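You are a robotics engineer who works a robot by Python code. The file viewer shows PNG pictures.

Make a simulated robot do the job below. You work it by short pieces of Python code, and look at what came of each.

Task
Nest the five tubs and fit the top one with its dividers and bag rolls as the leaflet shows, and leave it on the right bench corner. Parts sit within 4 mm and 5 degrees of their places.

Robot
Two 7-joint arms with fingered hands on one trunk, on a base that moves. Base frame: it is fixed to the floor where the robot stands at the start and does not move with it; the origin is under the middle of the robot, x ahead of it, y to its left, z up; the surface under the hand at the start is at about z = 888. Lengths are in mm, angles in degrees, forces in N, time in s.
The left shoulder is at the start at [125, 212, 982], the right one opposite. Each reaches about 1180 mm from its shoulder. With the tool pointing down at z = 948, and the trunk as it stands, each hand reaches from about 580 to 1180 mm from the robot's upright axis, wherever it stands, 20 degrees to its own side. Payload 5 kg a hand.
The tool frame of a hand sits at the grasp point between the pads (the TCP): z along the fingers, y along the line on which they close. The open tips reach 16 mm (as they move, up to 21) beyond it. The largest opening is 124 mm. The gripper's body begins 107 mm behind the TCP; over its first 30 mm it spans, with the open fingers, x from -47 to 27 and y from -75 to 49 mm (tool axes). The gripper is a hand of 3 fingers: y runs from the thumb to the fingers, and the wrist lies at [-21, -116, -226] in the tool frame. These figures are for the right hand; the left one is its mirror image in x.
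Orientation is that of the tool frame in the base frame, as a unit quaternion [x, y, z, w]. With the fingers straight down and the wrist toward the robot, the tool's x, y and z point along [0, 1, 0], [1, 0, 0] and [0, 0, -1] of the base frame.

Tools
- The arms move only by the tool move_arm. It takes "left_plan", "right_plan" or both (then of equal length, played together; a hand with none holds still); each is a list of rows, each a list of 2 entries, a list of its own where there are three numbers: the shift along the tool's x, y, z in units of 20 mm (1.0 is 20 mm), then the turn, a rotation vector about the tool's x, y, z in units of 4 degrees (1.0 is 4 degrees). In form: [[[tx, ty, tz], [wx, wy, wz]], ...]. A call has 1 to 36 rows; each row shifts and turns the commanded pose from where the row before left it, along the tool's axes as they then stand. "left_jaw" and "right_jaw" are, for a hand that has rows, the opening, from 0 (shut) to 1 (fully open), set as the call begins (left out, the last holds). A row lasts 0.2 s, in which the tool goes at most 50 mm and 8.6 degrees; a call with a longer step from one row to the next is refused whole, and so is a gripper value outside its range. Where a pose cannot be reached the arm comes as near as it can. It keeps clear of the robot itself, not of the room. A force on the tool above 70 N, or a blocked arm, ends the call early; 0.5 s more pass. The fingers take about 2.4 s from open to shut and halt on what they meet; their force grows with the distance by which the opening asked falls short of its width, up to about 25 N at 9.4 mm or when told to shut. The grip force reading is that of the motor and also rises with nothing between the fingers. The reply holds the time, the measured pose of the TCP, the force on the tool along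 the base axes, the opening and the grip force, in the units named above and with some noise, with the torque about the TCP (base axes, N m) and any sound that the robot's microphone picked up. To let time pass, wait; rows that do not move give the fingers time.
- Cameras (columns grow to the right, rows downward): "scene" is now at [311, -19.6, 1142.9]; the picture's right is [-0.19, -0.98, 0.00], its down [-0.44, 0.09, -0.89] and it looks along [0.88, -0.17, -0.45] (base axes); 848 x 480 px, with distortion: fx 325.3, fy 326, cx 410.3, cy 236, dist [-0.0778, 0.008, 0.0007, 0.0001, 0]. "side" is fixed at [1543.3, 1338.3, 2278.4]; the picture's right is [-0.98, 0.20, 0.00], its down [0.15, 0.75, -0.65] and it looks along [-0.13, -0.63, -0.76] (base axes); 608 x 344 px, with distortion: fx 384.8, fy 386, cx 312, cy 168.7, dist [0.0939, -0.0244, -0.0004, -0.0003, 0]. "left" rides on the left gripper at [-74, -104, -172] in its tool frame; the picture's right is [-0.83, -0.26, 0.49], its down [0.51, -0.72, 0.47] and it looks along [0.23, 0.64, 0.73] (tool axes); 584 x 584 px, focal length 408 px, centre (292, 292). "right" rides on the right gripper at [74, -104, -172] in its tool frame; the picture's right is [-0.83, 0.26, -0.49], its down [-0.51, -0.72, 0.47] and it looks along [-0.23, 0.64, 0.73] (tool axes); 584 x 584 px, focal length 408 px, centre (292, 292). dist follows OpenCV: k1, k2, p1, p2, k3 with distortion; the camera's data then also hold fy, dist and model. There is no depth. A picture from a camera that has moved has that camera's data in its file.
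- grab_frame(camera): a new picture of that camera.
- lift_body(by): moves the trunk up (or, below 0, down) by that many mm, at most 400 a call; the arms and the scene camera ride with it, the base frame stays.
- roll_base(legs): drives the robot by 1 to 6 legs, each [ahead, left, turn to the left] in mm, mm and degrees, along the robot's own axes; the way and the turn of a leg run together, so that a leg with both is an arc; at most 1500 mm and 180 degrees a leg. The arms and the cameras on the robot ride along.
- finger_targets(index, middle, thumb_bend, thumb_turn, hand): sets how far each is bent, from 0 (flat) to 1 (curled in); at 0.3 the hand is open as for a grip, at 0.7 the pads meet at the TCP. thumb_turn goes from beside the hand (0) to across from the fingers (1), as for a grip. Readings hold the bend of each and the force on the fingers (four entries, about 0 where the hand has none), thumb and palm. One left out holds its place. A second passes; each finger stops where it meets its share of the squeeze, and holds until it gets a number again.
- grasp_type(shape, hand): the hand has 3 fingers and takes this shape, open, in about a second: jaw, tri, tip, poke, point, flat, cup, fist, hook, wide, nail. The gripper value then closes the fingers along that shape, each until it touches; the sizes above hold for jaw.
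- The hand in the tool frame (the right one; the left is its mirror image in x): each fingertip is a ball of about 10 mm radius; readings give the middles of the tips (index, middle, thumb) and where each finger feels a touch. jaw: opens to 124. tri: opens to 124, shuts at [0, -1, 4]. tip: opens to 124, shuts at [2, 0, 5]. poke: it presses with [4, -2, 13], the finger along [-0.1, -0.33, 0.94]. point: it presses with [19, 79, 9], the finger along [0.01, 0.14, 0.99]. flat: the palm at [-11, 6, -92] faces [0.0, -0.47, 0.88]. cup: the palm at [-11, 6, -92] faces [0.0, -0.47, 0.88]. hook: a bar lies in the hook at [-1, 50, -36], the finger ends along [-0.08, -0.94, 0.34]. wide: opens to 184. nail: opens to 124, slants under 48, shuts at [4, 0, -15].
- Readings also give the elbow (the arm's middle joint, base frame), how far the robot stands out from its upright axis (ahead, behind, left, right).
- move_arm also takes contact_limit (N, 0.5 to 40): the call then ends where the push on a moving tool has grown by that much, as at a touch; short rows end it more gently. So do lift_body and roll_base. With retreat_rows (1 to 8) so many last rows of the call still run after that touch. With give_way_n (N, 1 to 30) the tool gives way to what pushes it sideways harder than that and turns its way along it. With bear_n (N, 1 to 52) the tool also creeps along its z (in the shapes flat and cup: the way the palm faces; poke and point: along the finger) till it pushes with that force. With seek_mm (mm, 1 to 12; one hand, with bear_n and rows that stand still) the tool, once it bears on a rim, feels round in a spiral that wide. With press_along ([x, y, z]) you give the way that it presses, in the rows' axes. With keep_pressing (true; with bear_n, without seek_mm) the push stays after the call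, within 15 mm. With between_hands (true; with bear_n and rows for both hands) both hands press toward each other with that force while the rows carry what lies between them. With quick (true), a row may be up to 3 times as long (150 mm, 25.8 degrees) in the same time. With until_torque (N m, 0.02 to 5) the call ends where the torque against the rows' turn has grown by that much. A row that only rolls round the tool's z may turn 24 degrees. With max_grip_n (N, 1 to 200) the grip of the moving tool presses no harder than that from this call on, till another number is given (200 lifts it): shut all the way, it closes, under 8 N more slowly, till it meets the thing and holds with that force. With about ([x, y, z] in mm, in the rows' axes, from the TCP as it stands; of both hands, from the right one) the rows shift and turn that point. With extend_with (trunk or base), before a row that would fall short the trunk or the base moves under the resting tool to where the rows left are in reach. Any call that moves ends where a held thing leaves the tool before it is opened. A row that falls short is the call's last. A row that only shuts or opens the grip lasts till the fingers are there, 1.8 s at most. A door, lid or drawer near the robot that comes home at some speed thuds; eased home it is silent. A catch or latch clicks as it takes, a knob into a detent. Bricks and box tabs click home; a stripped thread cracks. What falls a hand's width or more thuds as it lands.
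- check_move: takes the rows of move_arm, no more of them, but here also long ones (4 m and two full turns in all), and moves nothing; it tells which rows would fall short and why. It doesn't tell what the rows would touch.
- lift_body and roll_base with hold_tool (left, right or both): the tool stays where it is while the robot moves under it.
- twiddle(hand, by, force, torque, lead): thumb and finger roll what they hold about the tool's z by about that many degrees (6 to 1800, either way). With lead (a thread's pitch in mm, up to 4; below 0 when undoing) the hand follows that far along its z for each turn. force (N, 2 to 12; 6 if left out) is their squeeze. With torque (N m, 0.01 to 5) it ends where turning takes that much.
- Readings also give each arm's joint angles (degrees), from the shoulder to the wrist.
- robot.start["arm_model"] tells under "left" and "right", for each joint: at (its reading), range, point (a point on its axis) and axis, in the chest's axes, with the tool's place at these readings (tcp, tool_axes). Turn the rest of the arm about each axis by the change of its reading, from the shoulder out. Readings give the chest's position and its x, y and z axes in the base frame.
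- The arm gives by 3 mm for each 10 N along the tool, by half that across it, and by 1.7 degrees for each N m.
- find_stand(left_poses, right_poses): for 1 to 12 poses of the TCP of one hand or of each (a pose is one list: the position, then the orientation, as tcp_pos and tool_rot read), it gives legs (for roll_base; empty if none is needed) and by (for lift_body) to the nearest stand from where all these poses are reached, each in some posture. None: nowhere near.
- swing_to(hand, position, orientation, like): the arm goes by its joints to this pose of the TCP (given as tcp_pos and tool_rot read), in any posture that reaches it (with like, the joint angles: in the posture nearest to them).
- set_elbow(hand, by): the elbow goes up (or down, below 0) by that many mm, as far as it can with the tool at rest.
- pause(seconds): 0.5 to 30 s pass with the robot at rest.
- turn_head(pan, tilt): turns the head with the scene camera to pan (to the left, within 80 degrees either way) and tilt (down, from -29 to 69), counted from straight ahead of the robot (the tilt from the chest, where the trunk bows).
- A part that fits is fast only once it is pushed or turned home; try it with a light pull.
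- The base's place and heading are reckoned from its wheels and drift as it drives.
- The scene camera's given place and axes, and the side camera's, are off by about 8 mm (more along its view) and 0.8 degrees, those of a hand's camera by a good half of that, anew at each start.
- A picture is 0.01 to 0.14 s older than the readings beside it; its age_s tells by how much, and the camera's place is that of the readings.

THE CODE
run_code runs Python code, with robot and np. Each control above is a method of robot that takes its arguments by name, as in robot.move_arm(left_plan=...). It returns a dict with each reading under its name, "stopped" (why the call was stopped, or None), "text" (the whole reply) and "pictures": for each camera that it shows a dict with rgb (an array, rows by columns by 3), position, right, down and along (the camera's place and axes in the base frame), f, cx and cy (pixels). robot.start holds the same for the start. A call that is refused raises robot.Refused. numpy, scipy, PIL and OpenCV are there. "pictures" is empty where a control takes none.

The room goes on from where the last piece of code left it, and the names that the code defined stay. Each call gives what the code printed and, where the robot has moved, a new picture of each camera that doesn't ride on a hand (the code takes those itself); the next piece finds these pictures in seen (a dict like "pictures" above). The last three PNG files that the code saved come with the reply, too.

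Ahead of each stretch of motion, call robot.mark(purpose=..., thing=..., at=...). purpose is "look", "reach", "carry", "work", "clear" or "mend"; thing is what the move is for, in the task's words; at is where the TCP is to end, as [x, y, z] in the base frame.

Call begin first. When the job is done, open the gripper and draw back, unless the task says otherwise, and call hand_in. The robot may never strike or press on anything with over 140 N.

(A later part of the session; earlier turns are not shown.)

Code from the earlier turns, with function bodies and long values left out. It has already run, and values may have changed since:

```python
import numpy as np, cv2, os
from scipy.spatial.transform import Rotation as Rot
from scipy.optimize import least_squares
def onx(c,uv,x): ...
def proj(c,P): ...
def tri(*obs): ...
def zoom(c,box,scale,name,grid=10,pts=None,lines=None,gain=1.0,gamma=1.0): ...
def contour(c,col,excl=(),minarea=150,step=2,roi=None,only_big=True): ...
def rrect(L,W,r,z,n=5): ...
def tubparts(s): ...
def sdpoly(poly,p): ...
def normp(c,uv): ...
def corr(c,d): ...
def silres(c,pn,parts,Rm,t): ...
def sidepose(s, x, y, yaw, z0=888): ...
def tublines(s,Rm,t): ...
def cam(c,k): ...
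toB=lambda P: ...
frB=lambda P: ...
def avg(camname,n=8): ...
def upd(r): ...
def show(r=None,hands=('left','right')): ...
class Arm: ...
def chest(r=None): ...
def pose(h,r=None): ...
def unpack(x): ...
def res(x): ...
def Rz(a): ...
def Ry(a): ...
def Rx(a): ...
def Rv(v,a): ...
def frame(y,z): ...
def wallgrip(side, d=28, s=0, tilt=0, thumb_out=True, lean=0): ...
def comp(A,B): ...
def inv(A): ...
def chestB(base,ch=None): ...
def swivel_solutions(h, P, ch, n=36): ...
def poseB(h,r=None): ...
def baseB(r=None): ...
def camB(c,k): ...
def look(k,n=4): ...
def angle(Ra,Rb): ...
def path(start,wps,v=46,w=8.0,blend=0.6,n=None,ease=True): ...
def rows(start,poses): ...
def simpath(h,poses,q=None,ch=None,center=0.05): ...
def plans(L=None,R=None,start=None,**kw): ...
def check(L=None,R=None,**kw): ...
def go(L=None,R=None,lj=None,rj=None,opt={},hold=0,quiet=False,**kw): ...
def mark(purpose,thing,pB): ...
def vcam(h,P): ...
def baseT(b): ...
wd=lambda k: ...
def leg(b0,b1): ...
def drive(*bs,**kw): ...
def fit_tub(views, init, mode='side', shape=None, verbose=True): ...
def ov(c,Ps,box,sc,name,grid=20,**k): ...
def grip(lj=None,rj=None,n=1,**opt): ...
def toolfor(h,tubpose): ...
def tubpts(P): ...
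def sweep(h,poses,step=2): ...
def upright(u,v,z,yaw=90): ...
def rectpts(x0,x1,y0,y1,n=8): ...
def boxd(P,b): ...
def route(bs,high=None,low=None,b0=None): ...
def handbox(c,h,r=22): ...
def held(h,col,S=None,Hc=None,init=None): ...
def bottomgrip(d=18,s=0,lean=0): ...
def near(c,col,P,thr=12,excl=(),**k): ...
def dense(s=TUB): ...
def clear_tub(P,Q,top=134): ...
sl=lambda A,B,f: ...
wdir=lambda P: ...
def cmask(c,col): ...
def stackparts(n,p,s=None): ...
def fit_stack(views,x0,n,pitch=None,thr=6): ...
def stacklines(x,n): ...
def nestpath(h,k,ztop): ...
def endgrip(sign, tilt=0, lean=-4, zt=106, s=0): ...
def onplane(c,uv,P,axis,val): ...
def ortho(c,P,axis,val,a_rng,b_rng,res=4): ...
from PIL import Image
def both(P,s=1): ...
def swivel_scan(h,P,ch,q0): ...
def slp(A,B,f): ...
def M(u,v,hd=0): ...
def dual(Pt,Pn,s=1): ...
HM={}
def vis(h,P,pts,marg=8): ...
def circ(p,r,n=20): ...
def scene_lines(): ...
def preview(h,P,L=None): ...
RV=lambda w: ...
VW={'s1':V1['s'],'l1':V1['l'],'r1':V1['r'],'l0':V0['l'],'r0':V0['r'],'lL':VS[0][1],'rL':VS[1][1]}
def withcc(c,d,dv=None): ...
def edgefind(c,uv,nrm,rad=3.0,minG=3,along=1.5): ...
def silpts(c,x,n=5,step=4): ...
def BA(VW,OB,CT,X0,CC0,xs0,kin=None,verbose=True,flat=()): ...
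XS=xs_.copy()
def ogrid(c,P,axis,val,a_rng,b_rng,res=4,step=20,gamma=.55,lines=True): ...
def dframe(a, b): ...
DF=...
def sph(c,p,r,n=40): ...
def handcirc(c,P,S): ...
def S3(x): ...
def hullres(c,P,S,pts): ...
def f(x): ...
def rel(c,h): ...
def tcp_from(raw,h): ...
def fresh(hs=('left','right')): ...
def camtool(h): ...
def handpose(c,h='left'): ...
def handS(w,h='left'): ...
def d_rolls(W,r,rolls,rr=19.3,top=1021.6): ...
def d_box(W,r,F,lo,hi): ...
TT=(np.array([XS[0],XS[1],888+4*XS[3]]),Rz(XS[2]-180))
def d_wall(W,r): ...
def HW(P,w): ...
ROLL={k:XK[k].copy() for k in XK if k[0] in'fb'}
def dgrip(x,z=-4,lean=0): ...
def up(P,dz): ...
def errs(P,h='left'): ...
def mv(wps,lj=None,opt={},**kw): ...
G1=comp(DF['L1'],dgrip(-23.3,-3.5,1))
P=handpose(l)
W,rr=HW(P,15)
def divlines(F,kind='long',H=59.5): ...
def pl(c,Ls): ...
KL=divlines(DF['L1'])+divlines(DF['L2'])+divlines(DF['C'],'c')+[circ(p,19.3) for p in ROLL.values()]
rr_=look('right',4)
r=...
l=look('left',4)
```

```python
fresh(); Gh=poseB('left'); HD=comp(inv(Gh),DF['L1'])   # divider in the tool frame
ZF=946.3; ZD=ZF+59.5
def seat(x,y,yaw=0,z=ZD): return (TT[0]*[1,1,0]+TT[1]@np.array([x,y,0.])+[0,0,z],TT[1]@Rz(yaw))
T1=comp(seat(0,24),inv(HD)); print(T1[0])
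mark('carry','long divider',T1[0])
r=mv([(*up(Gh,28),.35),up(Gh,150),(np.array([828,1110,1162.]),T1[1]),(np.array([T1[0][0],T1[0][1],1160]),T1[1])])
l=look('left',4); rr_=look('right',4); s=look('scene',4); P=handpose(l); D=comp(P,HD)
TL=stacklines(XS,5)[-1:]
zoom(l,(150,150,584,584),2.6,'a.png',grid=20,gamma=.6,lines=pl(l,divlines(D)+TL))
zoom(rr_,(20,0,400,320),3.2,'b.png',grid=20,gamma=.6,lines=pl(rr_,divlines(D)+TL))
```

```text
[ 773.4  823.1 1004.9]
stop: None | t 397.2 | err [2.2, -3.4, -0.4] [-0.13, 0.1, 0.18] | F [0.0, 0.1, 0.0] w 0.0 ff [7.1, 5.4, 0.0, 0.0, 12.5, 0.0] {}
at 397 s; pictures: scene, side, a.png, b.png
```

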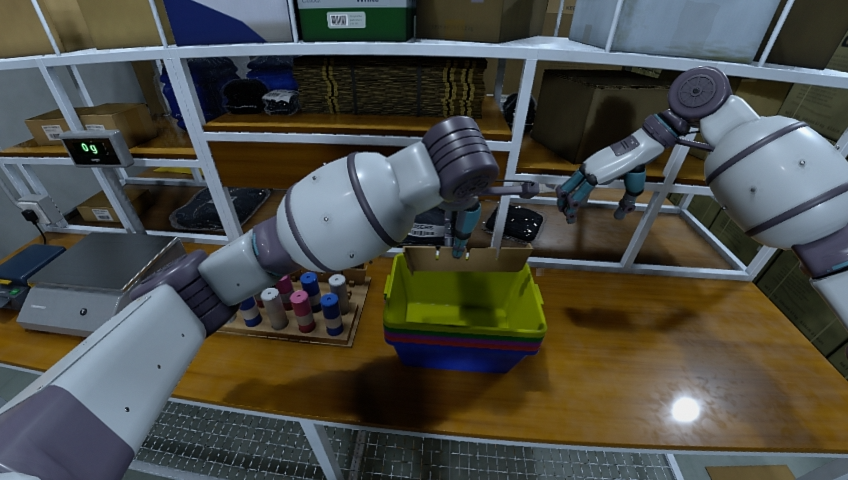

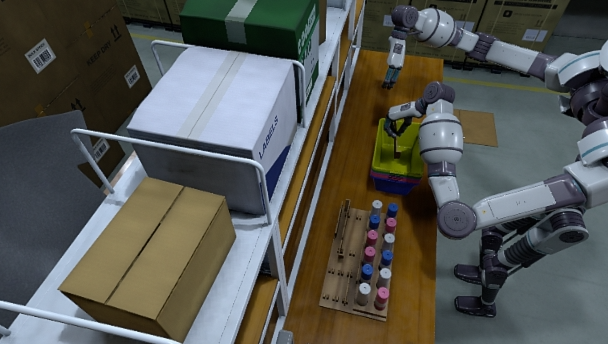

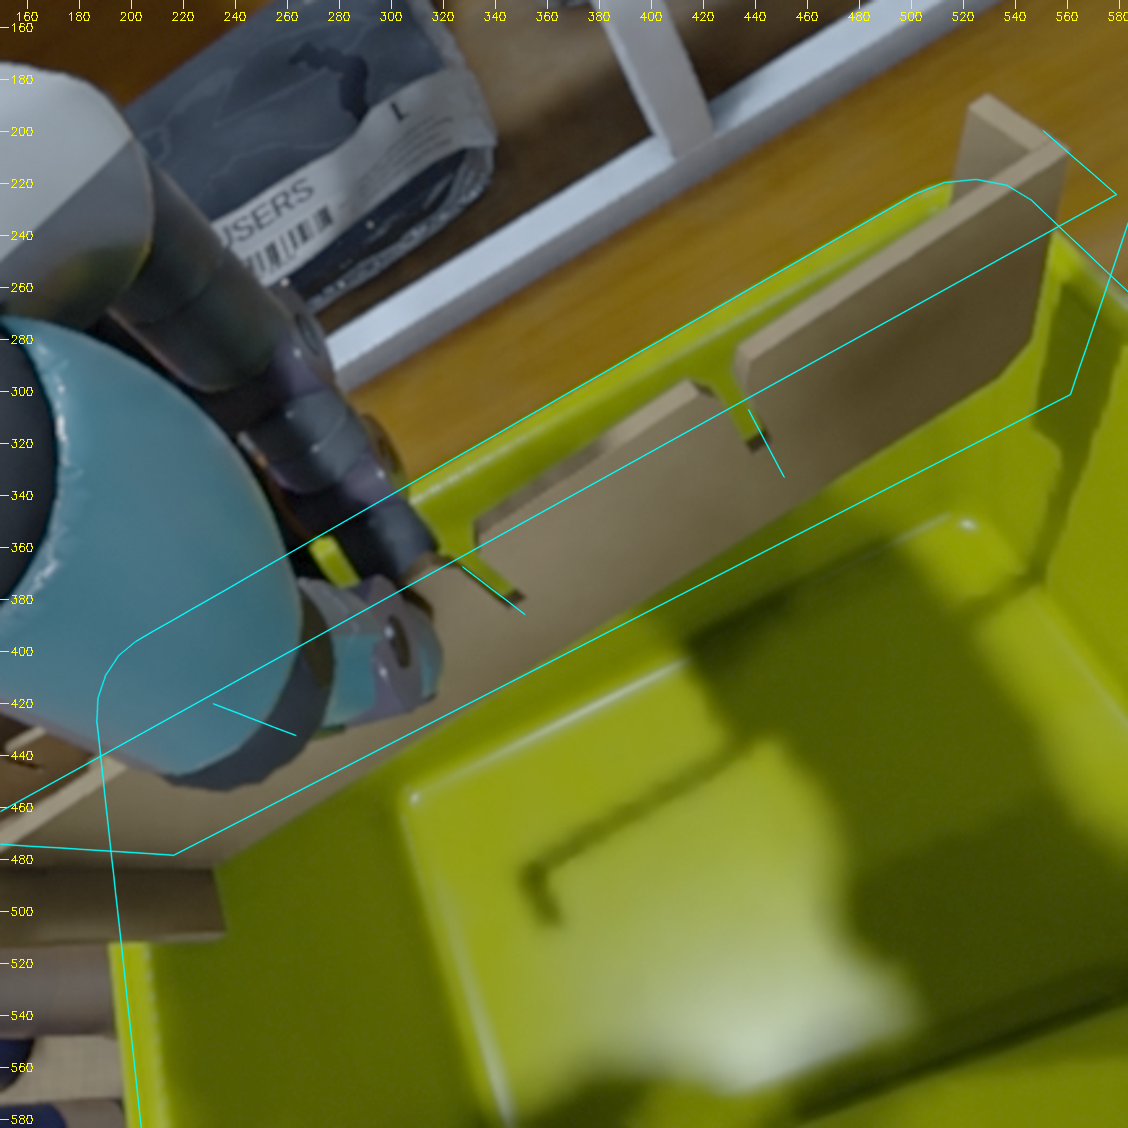

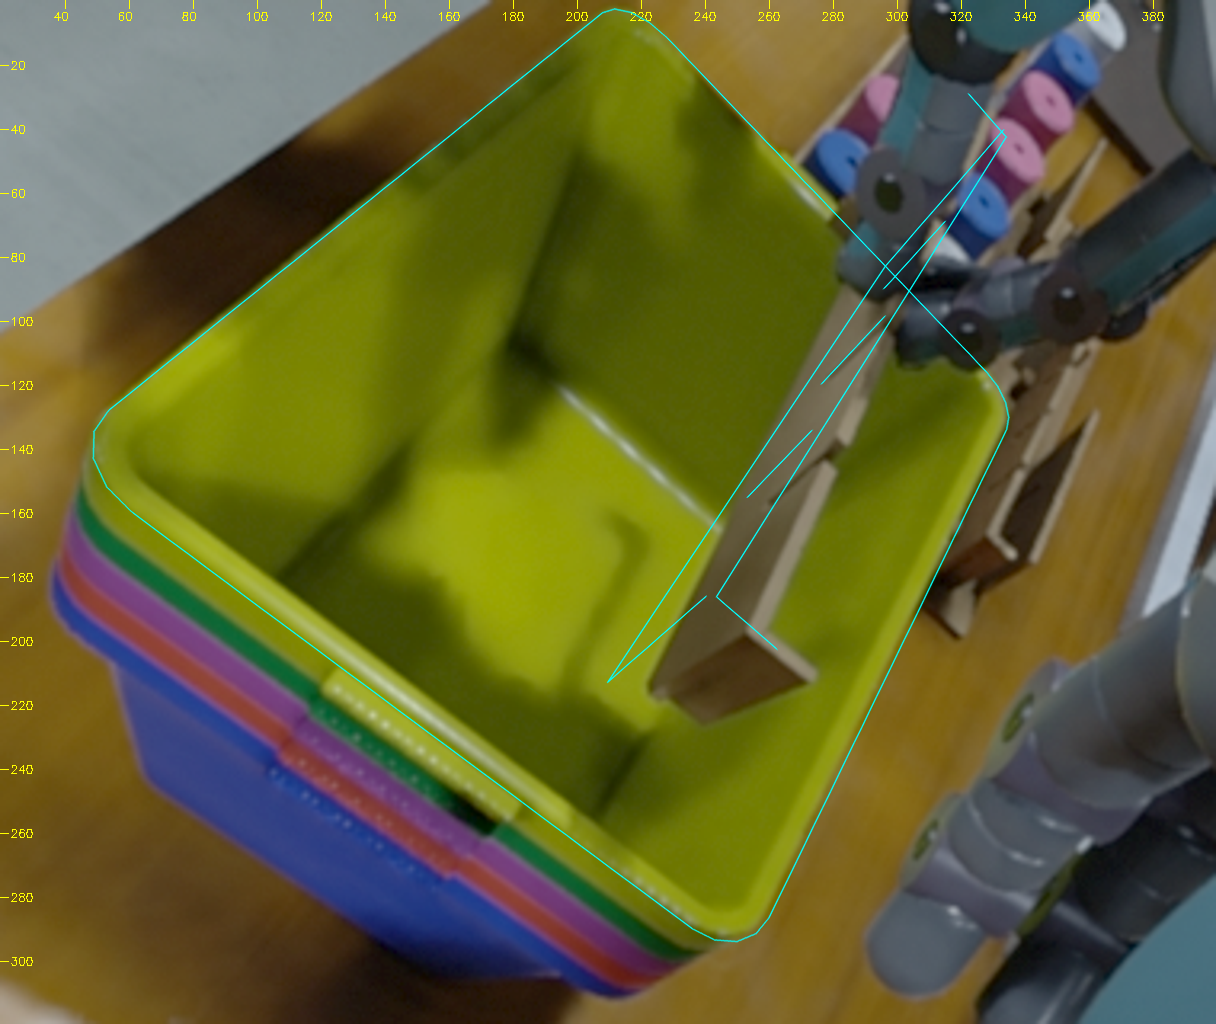

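```python
DP=dict(L=129.3,H=59.5,t=2.0,fl=18.,sl=.195,ch=7.,sw=2.75,sd=31.,C=79.,cs=24.)
def divmodel(kind,p=None):
    p=p or DP; H,t,sl_,ch_,sw,sd=p['H'],p['t'],p['sl'],p['ch'],p['sw'],p['sd']; L=p['L'] if kind=='long' else p['C']
    xe=lambda z:L+z*sl_
    if kind=='long':
        top=[]
        for x in(-60,0,60): top+=[(x-5,0),(x-sw,-4),(x-sw,-sd),(x+sw,-sd),(x+sw,-4),(x+5,0)]
        poly=[(-L,0)]+top+[(L,0),(xe(-H+ch_),-H+ch_),(xe(-H)-ch_*.8,-H),(-xe(-H)+ch_*.8,-H),(-xe(-H+ch_),-H+ch_)]
    else:
        bot=[]
        for x in(p['cs'],-p['cs']): bot+=[(x+6.5,-H),(x+sw,-H+8),(x+sw,-H+sd),(x-sw,-H+sd),(x-sw,-H+8),(x-6.5,-H)]
        poly=[(-L,0),(L,0),(xe(-H+ch_),-H+ch_),(xe(-H)-ch_*.8,-H)]+bot+[(-xe(-H)+ch_*.8,-H),(-xe(-H+ch_),-H+ch_)]
    prisms=[(np.array(poly,float),-t,t)]
    if kind=='long':
        q=np.array([(L-2*t,0),(L,0),(xe(-H+ch_),-H+ch_),(xe(-H)-ch_*.8,-H),(xe(-H)-ch_*.8-2*t,-H),(xe(-H+ch_)-2*t,-H+ch_)])
        q=np.array([(L-2*t,0),(L,0),(xe(-H),-H),(xe(-H)-2*t,-H)]) if p.get('fullfl',1) else q
        prisms+=[(q,t,p['fl']),(q*[-1,1],-p['fl'],-t)]
    return prisms
def inpoly(poly,q):
    a=poly; b=np.roll(poly,-1,0); y=q[:,1:2]; x=q[:,0:1]
    with np.errstate(all='ignore'): return (((a[:,1]>y)!=(b[:,1]>y))&(x<(b[:,0]-a[:,0])*(y-a[:,1])/(b[:,1]-a[:,1])+a[:,0])).sum(1)%2==1
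def occl_prisms(prisms,F,cp,W,eps=.6):
    o=(cp-F[0])@F[1]; q=(W-F[0])@F[1]; d=o-q; n=np.linalg.norm(d,axis=1); hid=np.zeros(len(W),bool)
    for poly,y0,y1 in prisms:
        for y in np.linspace(y0+.3,y1-.3,3 if y1-y0<6 else 12):
            with np.errstate(all='ignore'): s_=(y-q[:,1])/d[:,1]
            X_=q+d*s_[:,None]; hid|=(s_*n>eps)&(s_<1)&inpoly(poly,X_[:,[0,2]])
    return hid
def occl_sph(S,r,cp,W,pad=2.5):
    d=W-cp; n=np.linalg.norm(d,axis=1); d=d/n[:,None]; t=np.clip(d@(S-cp).T,0,n[:,None]); dist=np.sqrt(np.maximum(((S-cp)**2).sum(1)[None]-2*t*(d@(S-cp).T)+t*t,0))
    return (dist<r[None]+pad).any(1)
def occl_tub(cp,W,pad=2):
    o=(cp-TT[0])@TT[1]; q=(W-TT[0])@TT[1]; s_=(134-q[:,2])/(o[2]-q[:,2]); X_=q+(o-q)*s_[:,None]
    inside=(np.abs(q[:,0])<150)&(np.abs(q[:,1])<100)
    return inside&(q[:,2]<134)&((np.abs(X_[:,0])>145-pad)|(np.abs(X_[:,1])>95-pad))
def occl_rolls(rolls,cp,W,rr=20.5,Hh=125):
    hid=np.zeros(len(W),bool)
    for p in rolls:
        S=np.array([p-[0,0,z] for z in np.arange(8,Hh,10)]); hid|=occl_sph(S,np.full(len(S),rr),cp,W,1)
    return hid
def palmS(): return np.array([(x,y,z,r) for x in(-10,22) for y,z,r in((30,-105,17),(10,-118,19),(-15,-133,20),(-40,-148,21),(-60,-160,24))]+[(10,-85,-190,34),(21,-116,-226,50)],float)
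def handocc(c,w):
    Pq=handpose(c,'left'); S=np.r_[handS(w),palmS()] if c['k']!='left' else handS(w); return S[:,:3]@Pq[1].T+Pq[0],S[:,3]
def edges_of(prisms,step=3.):
    P_=[];T_=[]
    for poly,y0,y1 in prisms:
        E=[((a[0],y,a[1]),(b[0],y,b[1])) for a,b in zip(poly,np.roll(poly,-1,0)) for y in(y0,y1)]
        if y1-y0>6: E=[e for e in E if abs(e[0][1])>3]+[((a[0],y0,a[1]),(a[0],y1,a[1])) for a in poly]
        for a,b in E:
            a=np.array(a);b=np.array(b); n=np.linalg.norm(b-a)
            if n<9: continue
            m=max(2,int(n/step)); f=np.linspace(2/n,1-2/n,m)[:,None]; P_.append(a+(b-a)*f); T_.append(np.tile((b-a)/n,(m,1)))
    return np.concatenate(P_),np.concatenate(T_)
def dpose(F,x): return (F[0]+F[1]@x[:3],F[1]@RV(x[3:6]))
def visible(c,W,F,pr,w,others=(),rolls=()):
    cp=np.array(c['position']); uv=proj(c,W); hh,ww=c['rgb'].shape[:2]
    k=(uv[:,0]>5)&(uv[:,1]>5)&(uv[:,0]<ww-6)&(uv[:,1]<hh-6)&((W-cp)@c['along']>30)
    if pr is not None: k&=~occl_prisms(pr,F,cp,W)
    k&=~occl_sph(*handocc(c,w),cp,W)&~occl_tub(cp,W)&~occl_rolls(rolls,cp,W)
    for kind,Fo in others: k&=~occl_prisms(divmodel(kind),Fo,cp,W,4)
    if c['k']!='scene':
        i=np.clip(uv.round().astype(int),0,583); m=HM[c['k']].copy()
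        if c['k']=='left': m[:,200:]=0; m[405:]=0
        k&=m[i[:,1],i[:,0]]==0
    return k
def fitdiv(views,F,kind,w=4,rads=(5,3,2,1.5),prior=(5,5,5,6,6,6),others=(),rolls=(),verbose=True):
    pr=divmodel(kind); Pm,Tm=edges_of(pr); x=np.zeros(6); prior=np.array(prior,float)
    for rad in rads:
        Fx=dpose(F,x); W=Pm@Fx[1].T+Fx[0]; data=[]
        for c in views:
            k=visible(c,W,Fx,pr,w,others,rolls)
            if k.sum()<5: continue
            uv=proj(c,W[k]); t=proj(c,W[k]+Tm[k]@Fx[1].T)-uv; tl=np.linalg.norm(t,axis=1); t/=tl[:,None]; nr=np.c_[t[:,1],-t[:,0]]
            sc={'scene':.45,'right':.7,'left':1}[c['k']]
            e,ok,g=edgefind(c,uv,nr,max(rad*sc,1.2),minG=4); ok&=tl>.15*sc
            data.append((c,Pm[k][ok],e[ok],nr[ok],np.minimum(1,g[ok]/15)))
        def f(x,parts=False):
            Fx=dpose(F,x); R=[((proj(c,p@Fx[1].T+Fx[0])-e)*n).sum(1)*(1 if parts else wt) for c,p,e,n,wt in data]
            return R if parts else np.concatenate(R+[x/prior*3])
        x=least_squares(f,x,loss='cauchy',f_scale=max(.6,rad/3)).x
    if verbose: print('fit',x.round(2).tolist(),[(d[0]['k'],len(r_),round(float(np.median(np.abs(r_))),2)) for d,r_ in zip(data,f(x,True))])
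    return dpose(F,x)
def divpts(c,F,kind,w=4,others=(),rolls=()):
    pr=divmodel(kind); Pm,Tm=edges_of(pr,2.); W=Pm@F[1].T+F[0]; return proj(c,W[visible(c,W,F,pr,w,others,rolls)])
def zdots(c,box,scale,pts,gamma=.6):
    x0,y0,x1,y1=box; img=np.clip(255*(c['rgb']/255.)**gamma,0,255).astype(np.uint8)
    im=np.array(Image.fromarray(img).crop(box).resize((int((x1-x0)*scale),int((y1-y0)*scale)),Image.BICUBIC))
    for p in np.array(pts).reshape(-1,2): cv2.circle(im,(int(round((p[0]-x0+.5)*scale*4)),int(round((p[1]-y0+.5)*scale*4))),4,(0,255,255),-1,cv2.LINE_AA,2)
    return im
def hs(ims):
    H_=max(i.shape[0] for i in ims); return np.hstack([np.pad(i,((0,H_-i.shape[0]),(0,0),(0,0))) for i in ims])
def sv(im,n): Image.fromarray(im).save(n)
mp=np.array([(129.3,-2,0),(129.3,18,0),(125.3,18,0),(60,-2,-31),(0,-2,-31),(129.3,-2,0),(129.3,18,0)],float)
ob=np.array([(560.3,206.4),(529.5,185.3),(521.8,189.1),(440.3,323.3),(347.2,381.8),(252.9,196.4),(274.2,212.6)])
def f(x):
    Fx=dpose(D,x); W=mp@Fx[1].T+Fx[0]; return np.r_[(proj(l,W[:5])-ob[:5]).ravel(),(proj(rr_,W[5:])-ob[5:]).ravel(),x/8]
so=least_squares(f,np.zeros(6)); print(so.x.round(1),so.fun.round(1)); D2=dpose(D,so.x)
D3=fitdiv([l,rr_,s],D2,'long',rads=(3,2,1.5))
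sv(zdots(l,(100,170,584,540),3,divpts(l,D3,'long')),'a.png')
sv(hs([zdots(rr_,(200,20,350,240),4.5,divpts(rr_,D3,'long')),zdots(s,(395,225,545,290),5.5,divpts(s,D3,'long'))]),'b.png')
```

```text
[-1.1  3.2  1.2 -1.1  0.4  4.5] [ 1.2  1.2  0.1 -0.2  0.1  1.1  0.8 -0.6 -0.4  0.   2.2  0.1  1.7  0.4 -0.1  0.4  0.1 -0.1  0.1  0.6]
fit [0.8, -0.3, -0.96, -0.93, 0.2, 0.58] [('left', 229, 0.2), ('right', 74, 0.29), ('scene', 316, 0.23)]
at 397 s; pictures: a.png, b.png
```

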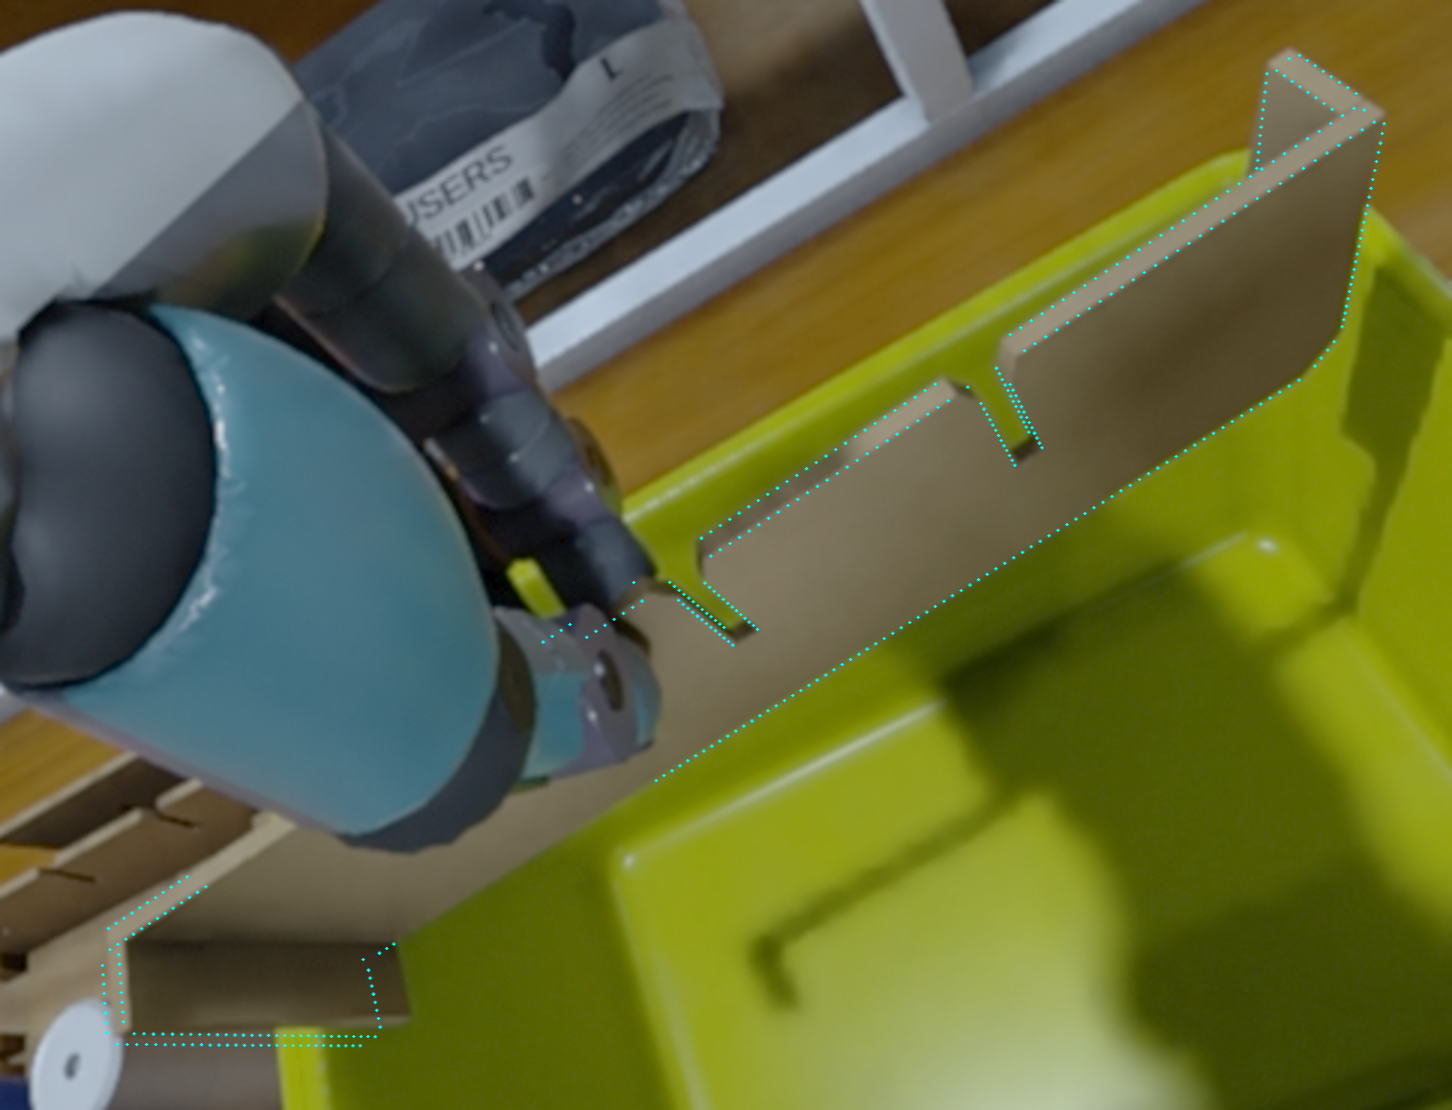

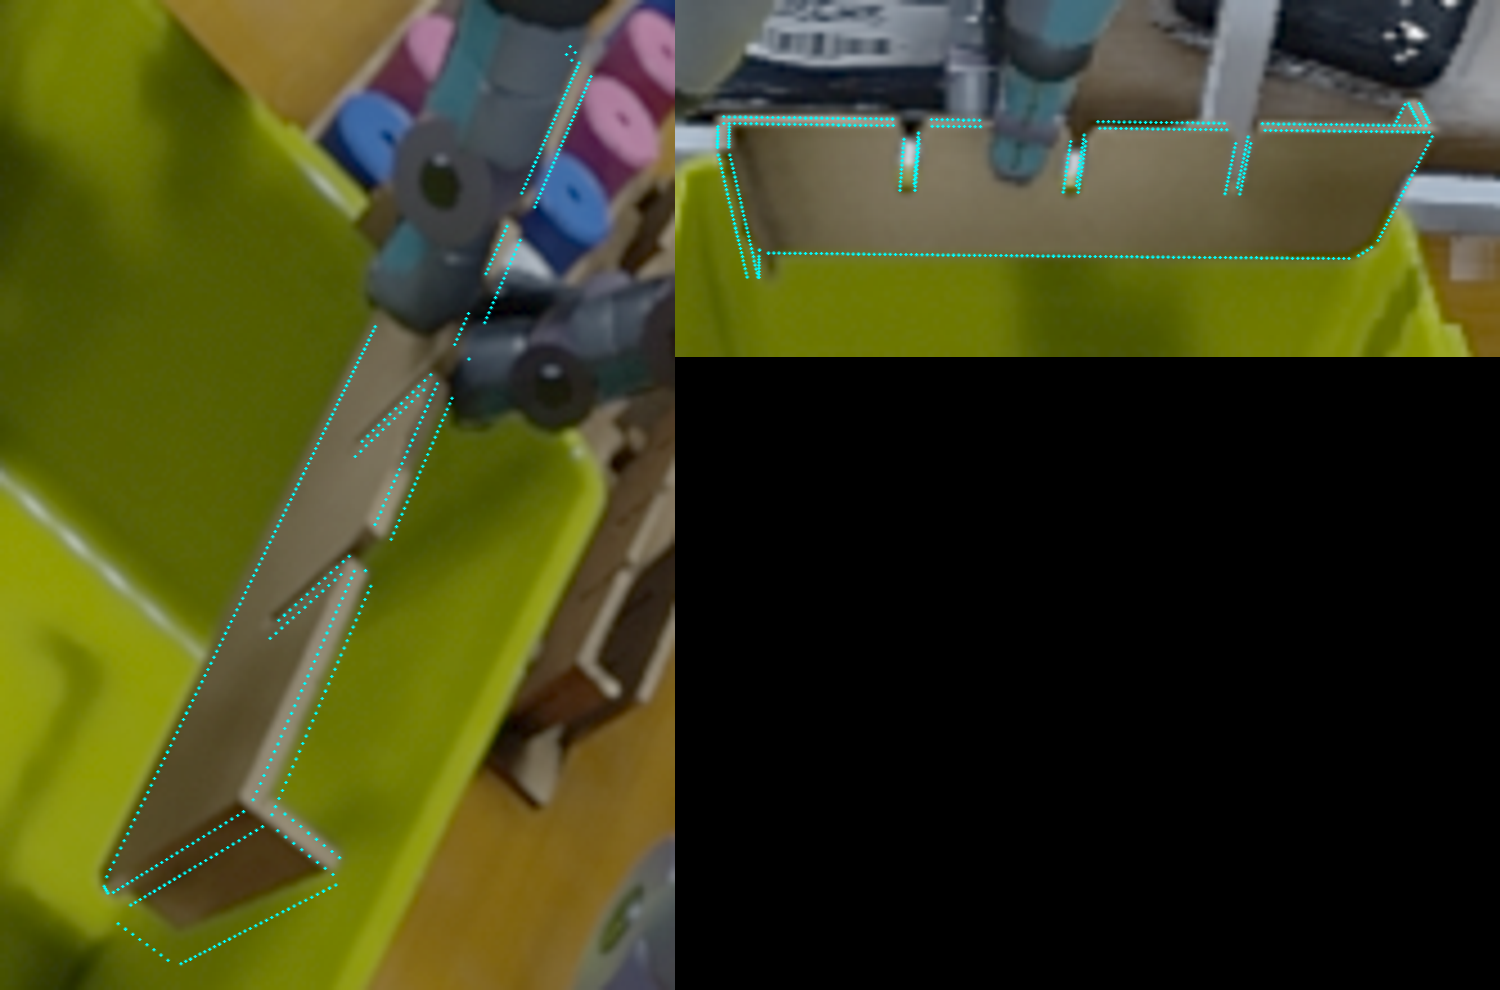

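```python
_dm=divmodel
def divmodel(kind,p=None):
    p=p or DP; pr=_dm(kind,p)
    if kind=='long':
        L,H,t=p['L'],p['H'],p['t']; q=np.array([(L-2*t,0),(L,0),(p['fb'],-H),(p['fb']-2*t,-H)]); pr=[pr[0],(q,t,p['fl']),(q*[-1,1],-p['fl'],-t)]
    return pr
DP['fb']=112.
D3=fitdiv([l,rr_,s],D2,'long',rads=(6,4,3,2))
for vs in([l,s],[l,rr_],[l]):
    Dq=fitdiv(vs,D3,'long',rads=(4,3,2))
sv(zdots(l,(100,170,584,540),3,divpts(l,D3,'long')),'a.png')
sv(hs([zdots(rr_,(200,20,350,240),4.5,divpts(rr_,D3,'long')),zdots(s,(395,225,545,290),5.5,divpts(s,D3,'long'))]),'b.png')
def rep(F,ref): 
    q=comp(inv(ref),F); return q[0].round(1).tolist(),np.degrees(Rot.from_matrix(q[1]).as_rotvec()).round(1).tolist()
print(rep(D3,D),rep(D3,seat(0,24)))
```

```text
fit [0.33, -0.9, -0.14, -0.77, -1.15, -0.32] [('left', 246, 0.37), ('right', 220, 0.64), ('scene', 324, 0.3)]
fit [0.5, 1.44, -1.9, -0.24, 1.05, 0.65] [('left', 265, 0.29), ('scene', 323, 0.18)]
fit [-0.92, 0.33, -0.61, 0.06, -0.17, -0.04] [('left', 247, 0.34), ('right', 212, 0.7)]
fit [0.17, 1.35, -1.85, -0.19, 0.8, 0.53] [('left', 271, 0.32)]
([-0.8, 2.3, 1.0], [-1.8, -0.7, 4.2]) ([2.7, 4.5, 155.8], [-1.9, -0.9, 4.4])
at 397 s; pictures: a.png, b.png
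```

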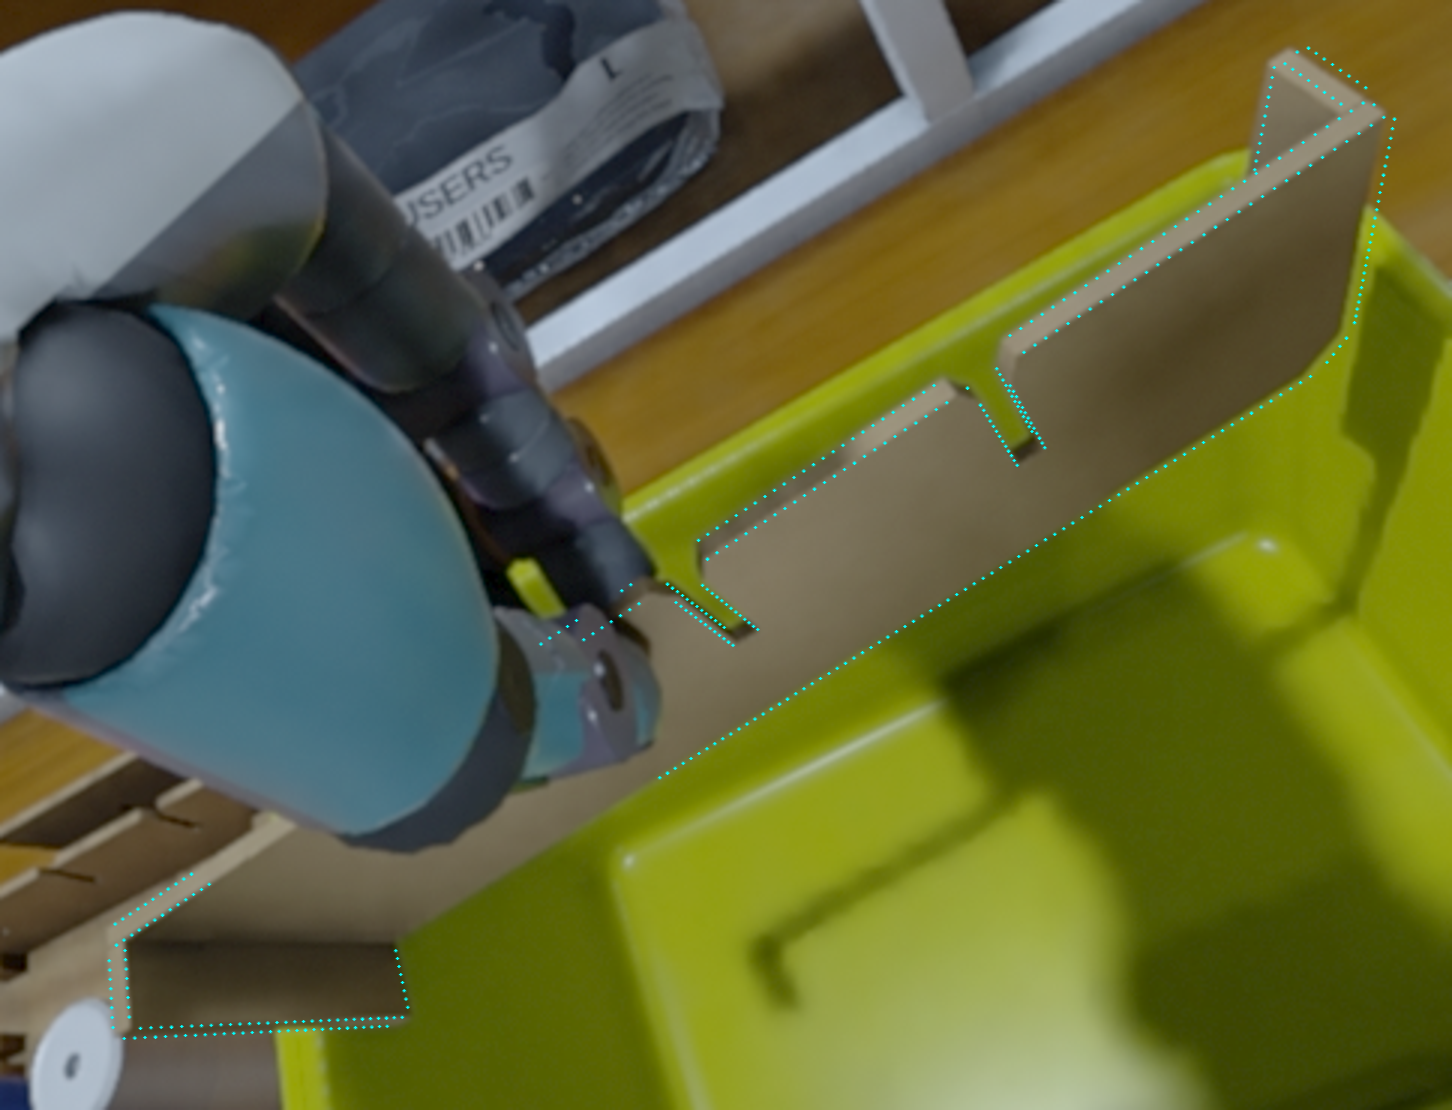

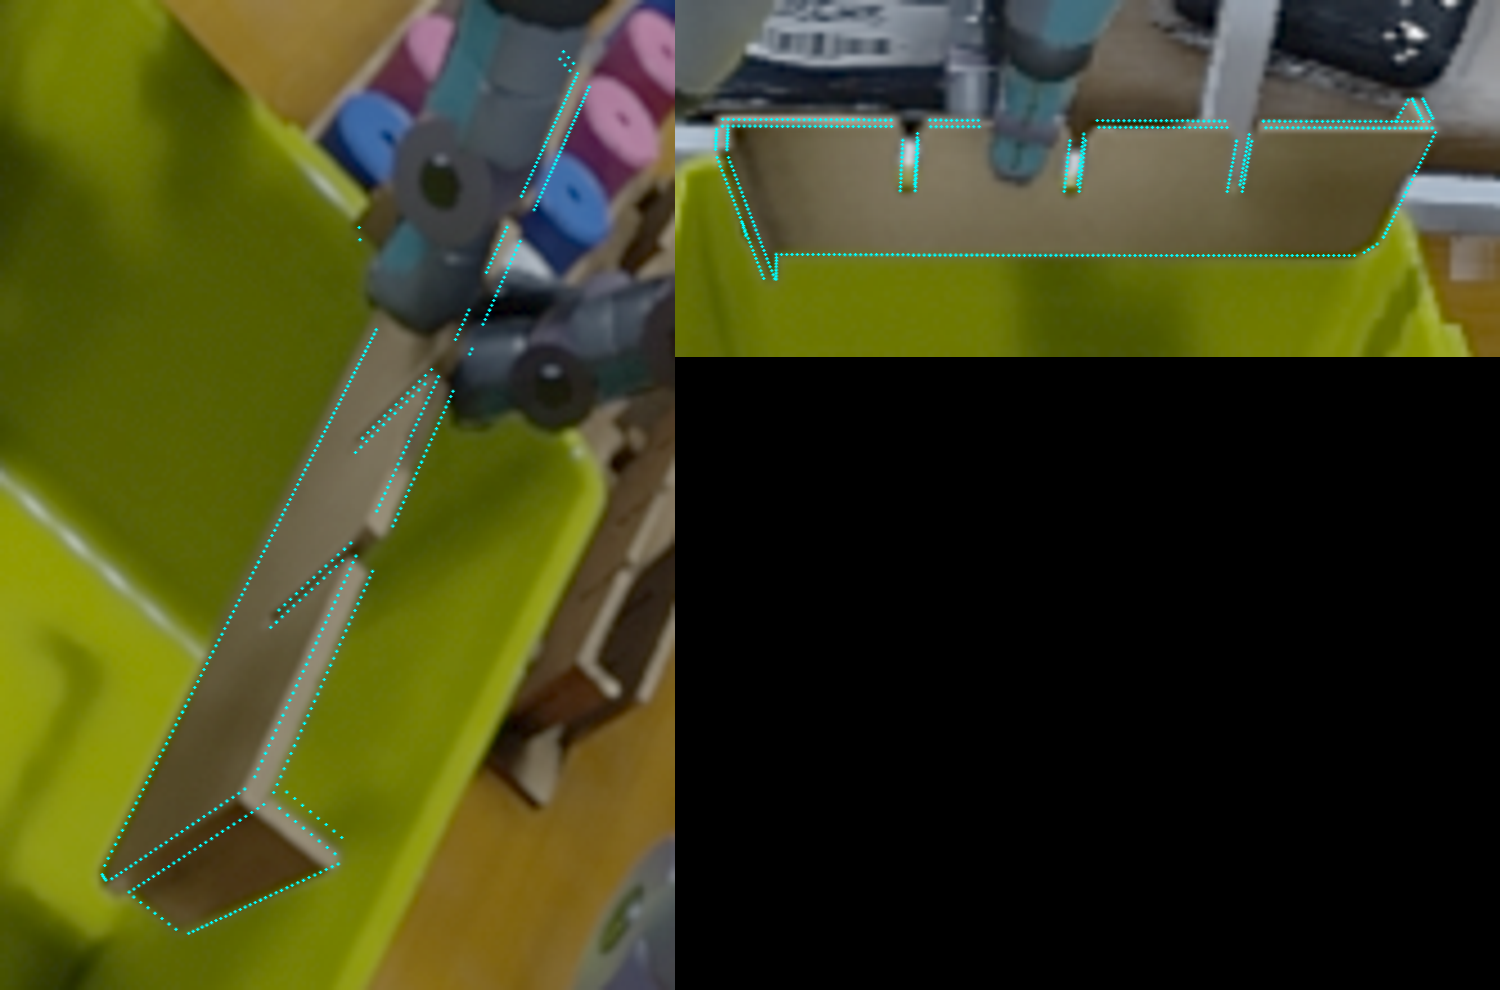

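```python
VW.update(l3=l,r3=rr_,s3=s)
# hand-picked corners, in the divider's frame as functions of its sizes
def corners(p):
    L,H,t,fl,fb,sl_,ch_=p['L'],p['H'],p['t'],p['fl'],p['fb'],p['sl'],p['ch']; xe=lambda z:L+z*sl_
    return dict(Rn=(L,-t,0),Rf=(L,fl,0),Rfi=(L-2*t,fl,0),Ri=(L-2*t,t,0),Rc1=(xe(-H+ch_),-t,-H+ch_),Rc2=(xe(-H)-ch_*.8,-t,-H),Lib=(-fb+2*t,-t,-H),Lfb=(-fb+2*t,-fl,-H),Li=(-L+2*t,-t,0),Lo=(-L,t,0),Lfi=(-L+2*t,-fl,0),Rfb=(fb,fl,-H),s1=(60,-t,-p['sd']),s0=(0,-t,-p['sd']))
zoom(l,(490,175,584,310),8,'a.png',grid=10,gamma=.6); zoom(l,(120,440,250,530),9,'b.png',grid=10,gamma=.6); zoom(rr_,(212,130,302,240),9,'c.png',grid=10,gamma=.6)
```

```text
at 397 s; pictures: a.png, b.png, c.png
```

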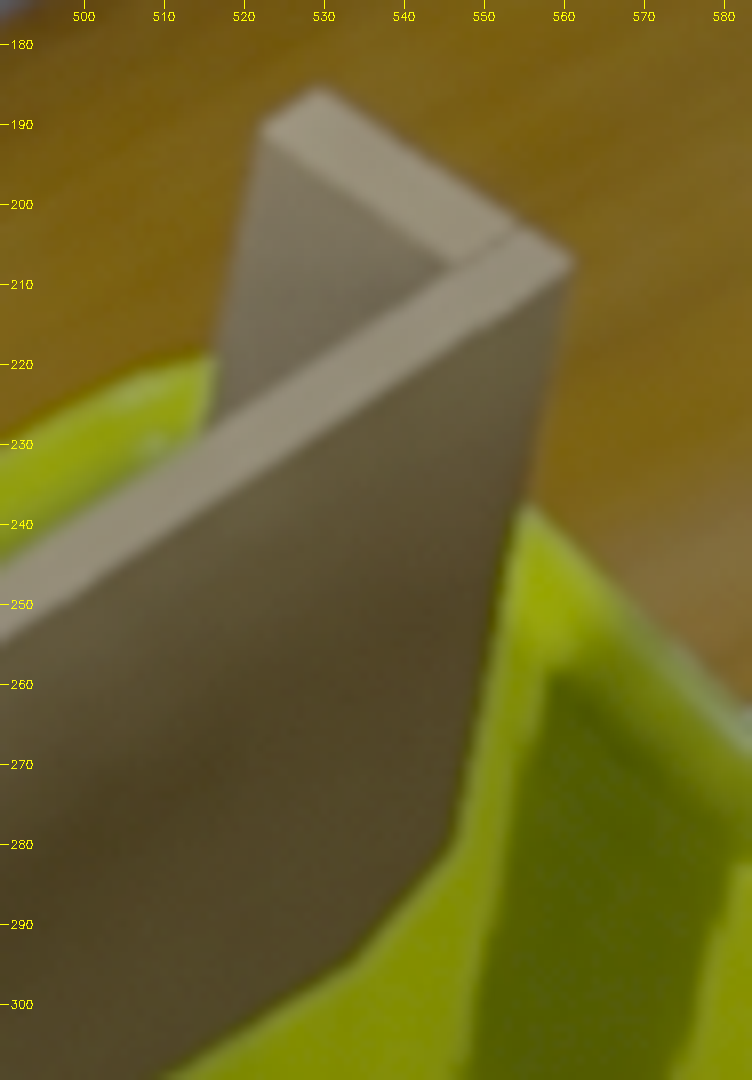

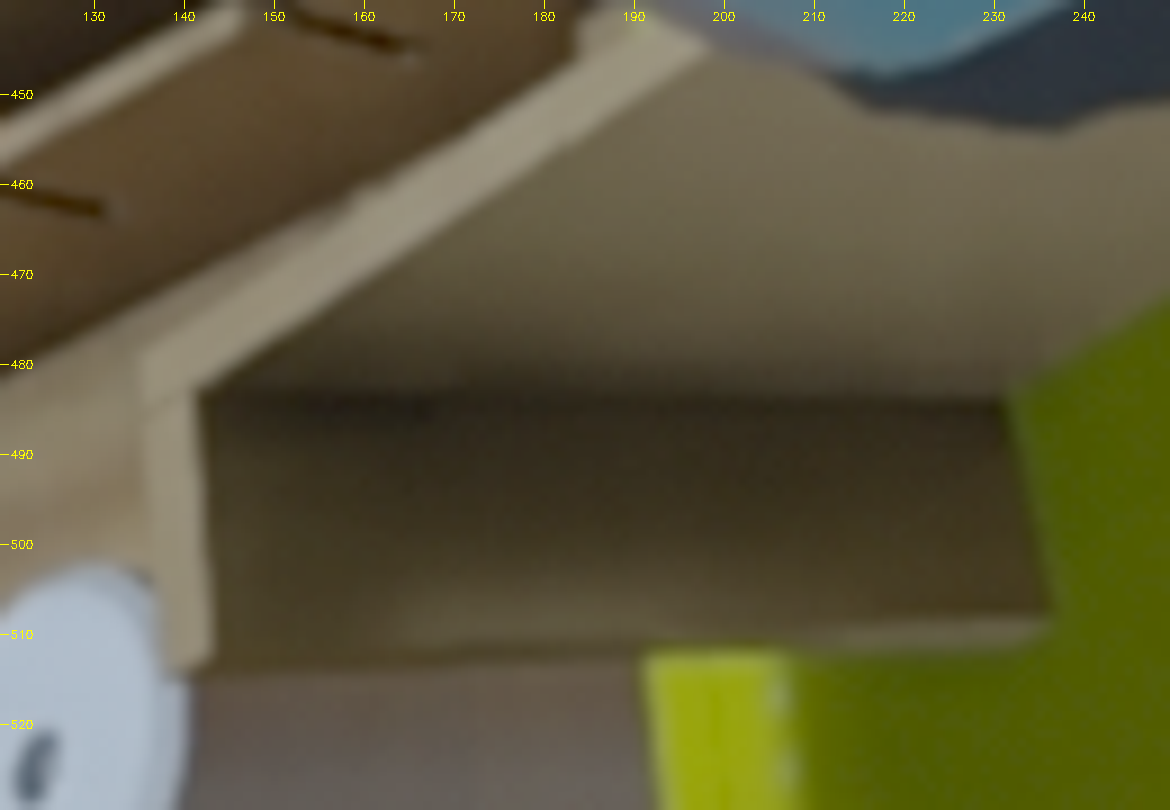

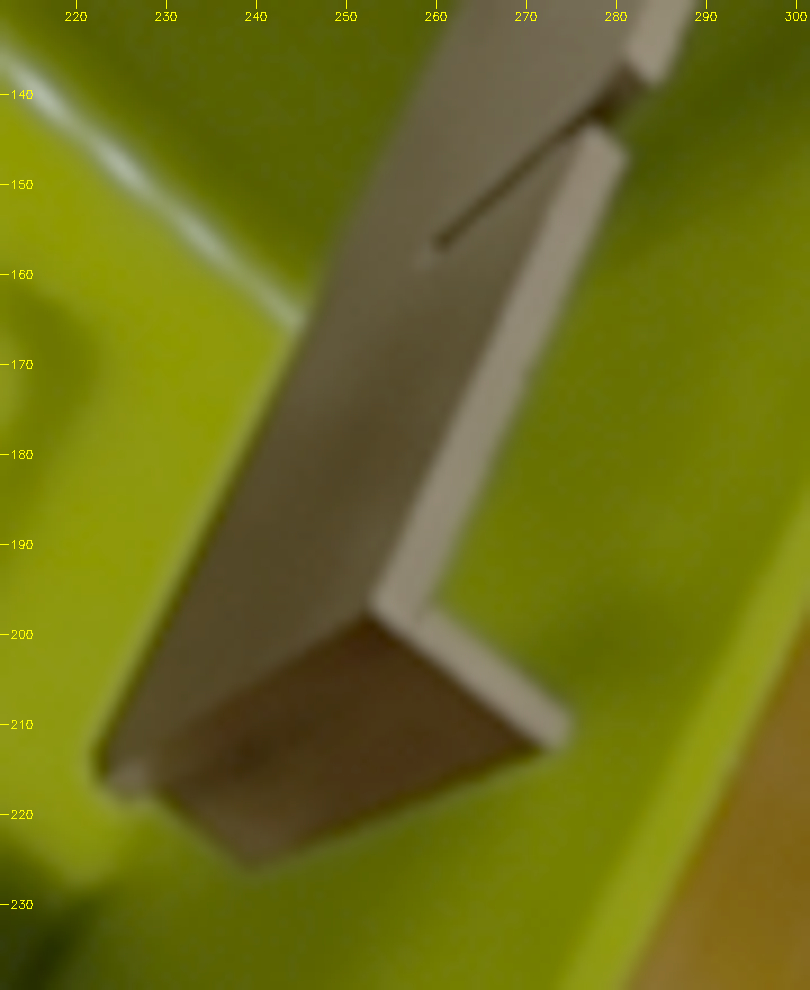

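```python
oc={'l':dict(Rn=(561.6,207.3),Rf=(529.8,185.3),Rfi=(521.8,190.5),Ri=(546,208),Rc1=(546.5,280.8),Rc2=(534.3,294.5),Lo=(134.8,479.1),Li=(141.4,483.3),Lfi=(143.3,513),Lib=(231.1,483.1),Lfb=(237.1,508.1),s1=(440.3,323.3),s0=(347.2,381.8)),
    'r':dict(Rn=(252.2,196.8),Rf=(273.3,212.8),Rfi=(275.6,209.1),Ri=(259.5,196.5),Rc1=(223,216.7),Rfb=(240,226.3))}
dk=['L','H','t','fl','fb','sl','ch','sd']; ds=np.array([1.5,2,.4,1,3,.02,2,2]); d0=np.array([DP[k] for k in dk])
def f(x,free=True):
    Fx=dpose(D3,x[:6]); p=dict(DP); p.update(zip(dk,d0+x[6:14]*ds)); C_=corners(p); R=[]
    for n,c in(('l',l),('r',corr(rr_,x[14:20]*np.array([1,1,1,.1,.1,.1])))):
        R.append((proj(c,np.array([C_[k] for k in oc[n]])@Fx[1].T+Fx[0])-np.array(list(oc[n].values()))).ravel()/.5)
    return np.concatenate(R+[x[6:]])
so=least_squares(f,np.zeros(20),loss='soft_l1'); print(so.x.round(2).tolist(),dict(zip(dk,(d0+so.x[6:14]*ds).round(2).tolist())),(so.fun*.5).round(1).tolist())
D4=dpose(D3,so.x[:6]); DP.update(zip(dk,d0+so.x[6:14]*ds))
print(rep(D4,D),rep(D4,seat(0,24)))
D5=fitdiv([l,rr_,s],D4,'long',rads=(1.5,1.5)); print(rep(D5,D))
# where is the tub according to each of these pictures
for n,c in(('r',rr_),('s',s)):
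    uv,nr=silpts(c,XS); e,ok,g=edgefind(c,uv,nr,3); rs=silres(c,normp(c,e[ok]),stackparts(5,XS[3]),Rz(XS[2]),np.r_[XS[:2],888]); print(n,np.percentile(rs,[10,25,50,75,90]).round(1))
sv(zdots(l,(100,170,584,540),3,divpts(l,D4,'long')),'a.png')
sv(hs([zdots(rr_,(200,20,350,240),4.5,divpts(rr_,D4,'long')),zdots(s,(395,225,545,290),5.5,divpts(s,D4,'long'))]),'b.png')
```

```text
[-0.88, 1.6, -2.7, -0.02, 0.37, 0.38, 0.78, -0.05, 0.3, 0.1, -0.14, 0.96, 0.2, -0.93, 1.09, 1.1, -0.17, -0.55, 0.13, 0.16] {'L': 130.47, 'H': 59.4, 't': 2.12, 'fl': 18.1, 'fb': 111.59, 'sl': 0.21, 'ch': 7.39, 'sd': 29.15} [0.1, 0.2, -0.1, -0.0, -0.1, 0.2, 0.1, 0.2, -0.4, -0.6, 0.3, 0.0, 0.3, 0.6, -0.4, 0.2, -0.3, -0.3, 0.3, -0.2, -0.2, -0.4, 0.5, -0.6, 0.0, 0.5, 1.0, -0.3, 0.7, 0.5, -0.1, 0.3, -0.2, -0.3, -0.5, -0.6, -0.2, 1.1, 0.4, -0.0, 0.1, 0.0, -0.1, 0.5, 0.1, -0.5, 0.5, 0.5, -0.1, -0.3, 0.1, 0.1]
([-1.7, 3.8, -1.7], [-1.8, -0.4, 4.6]) ([1.8, 5.9, 153.0], [-1.9, -0.5, 4.7])
fit [0.44, 0.13, 0.15, -0.24, 0.24, 0.06] [('left', 253, 0.26), ('right', 67, 0.63), ('scene', 278, 0.3)]
([-1.3, 4.0, -1.6], [-2.1, -0.1, 4.6])
r [-1.6 -1.1 -0.3  0.8  1.2]
s [-0.5 -0.3 -0.1  0.2  0.5]
at 397 s; pictures: a.png, b.png
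```

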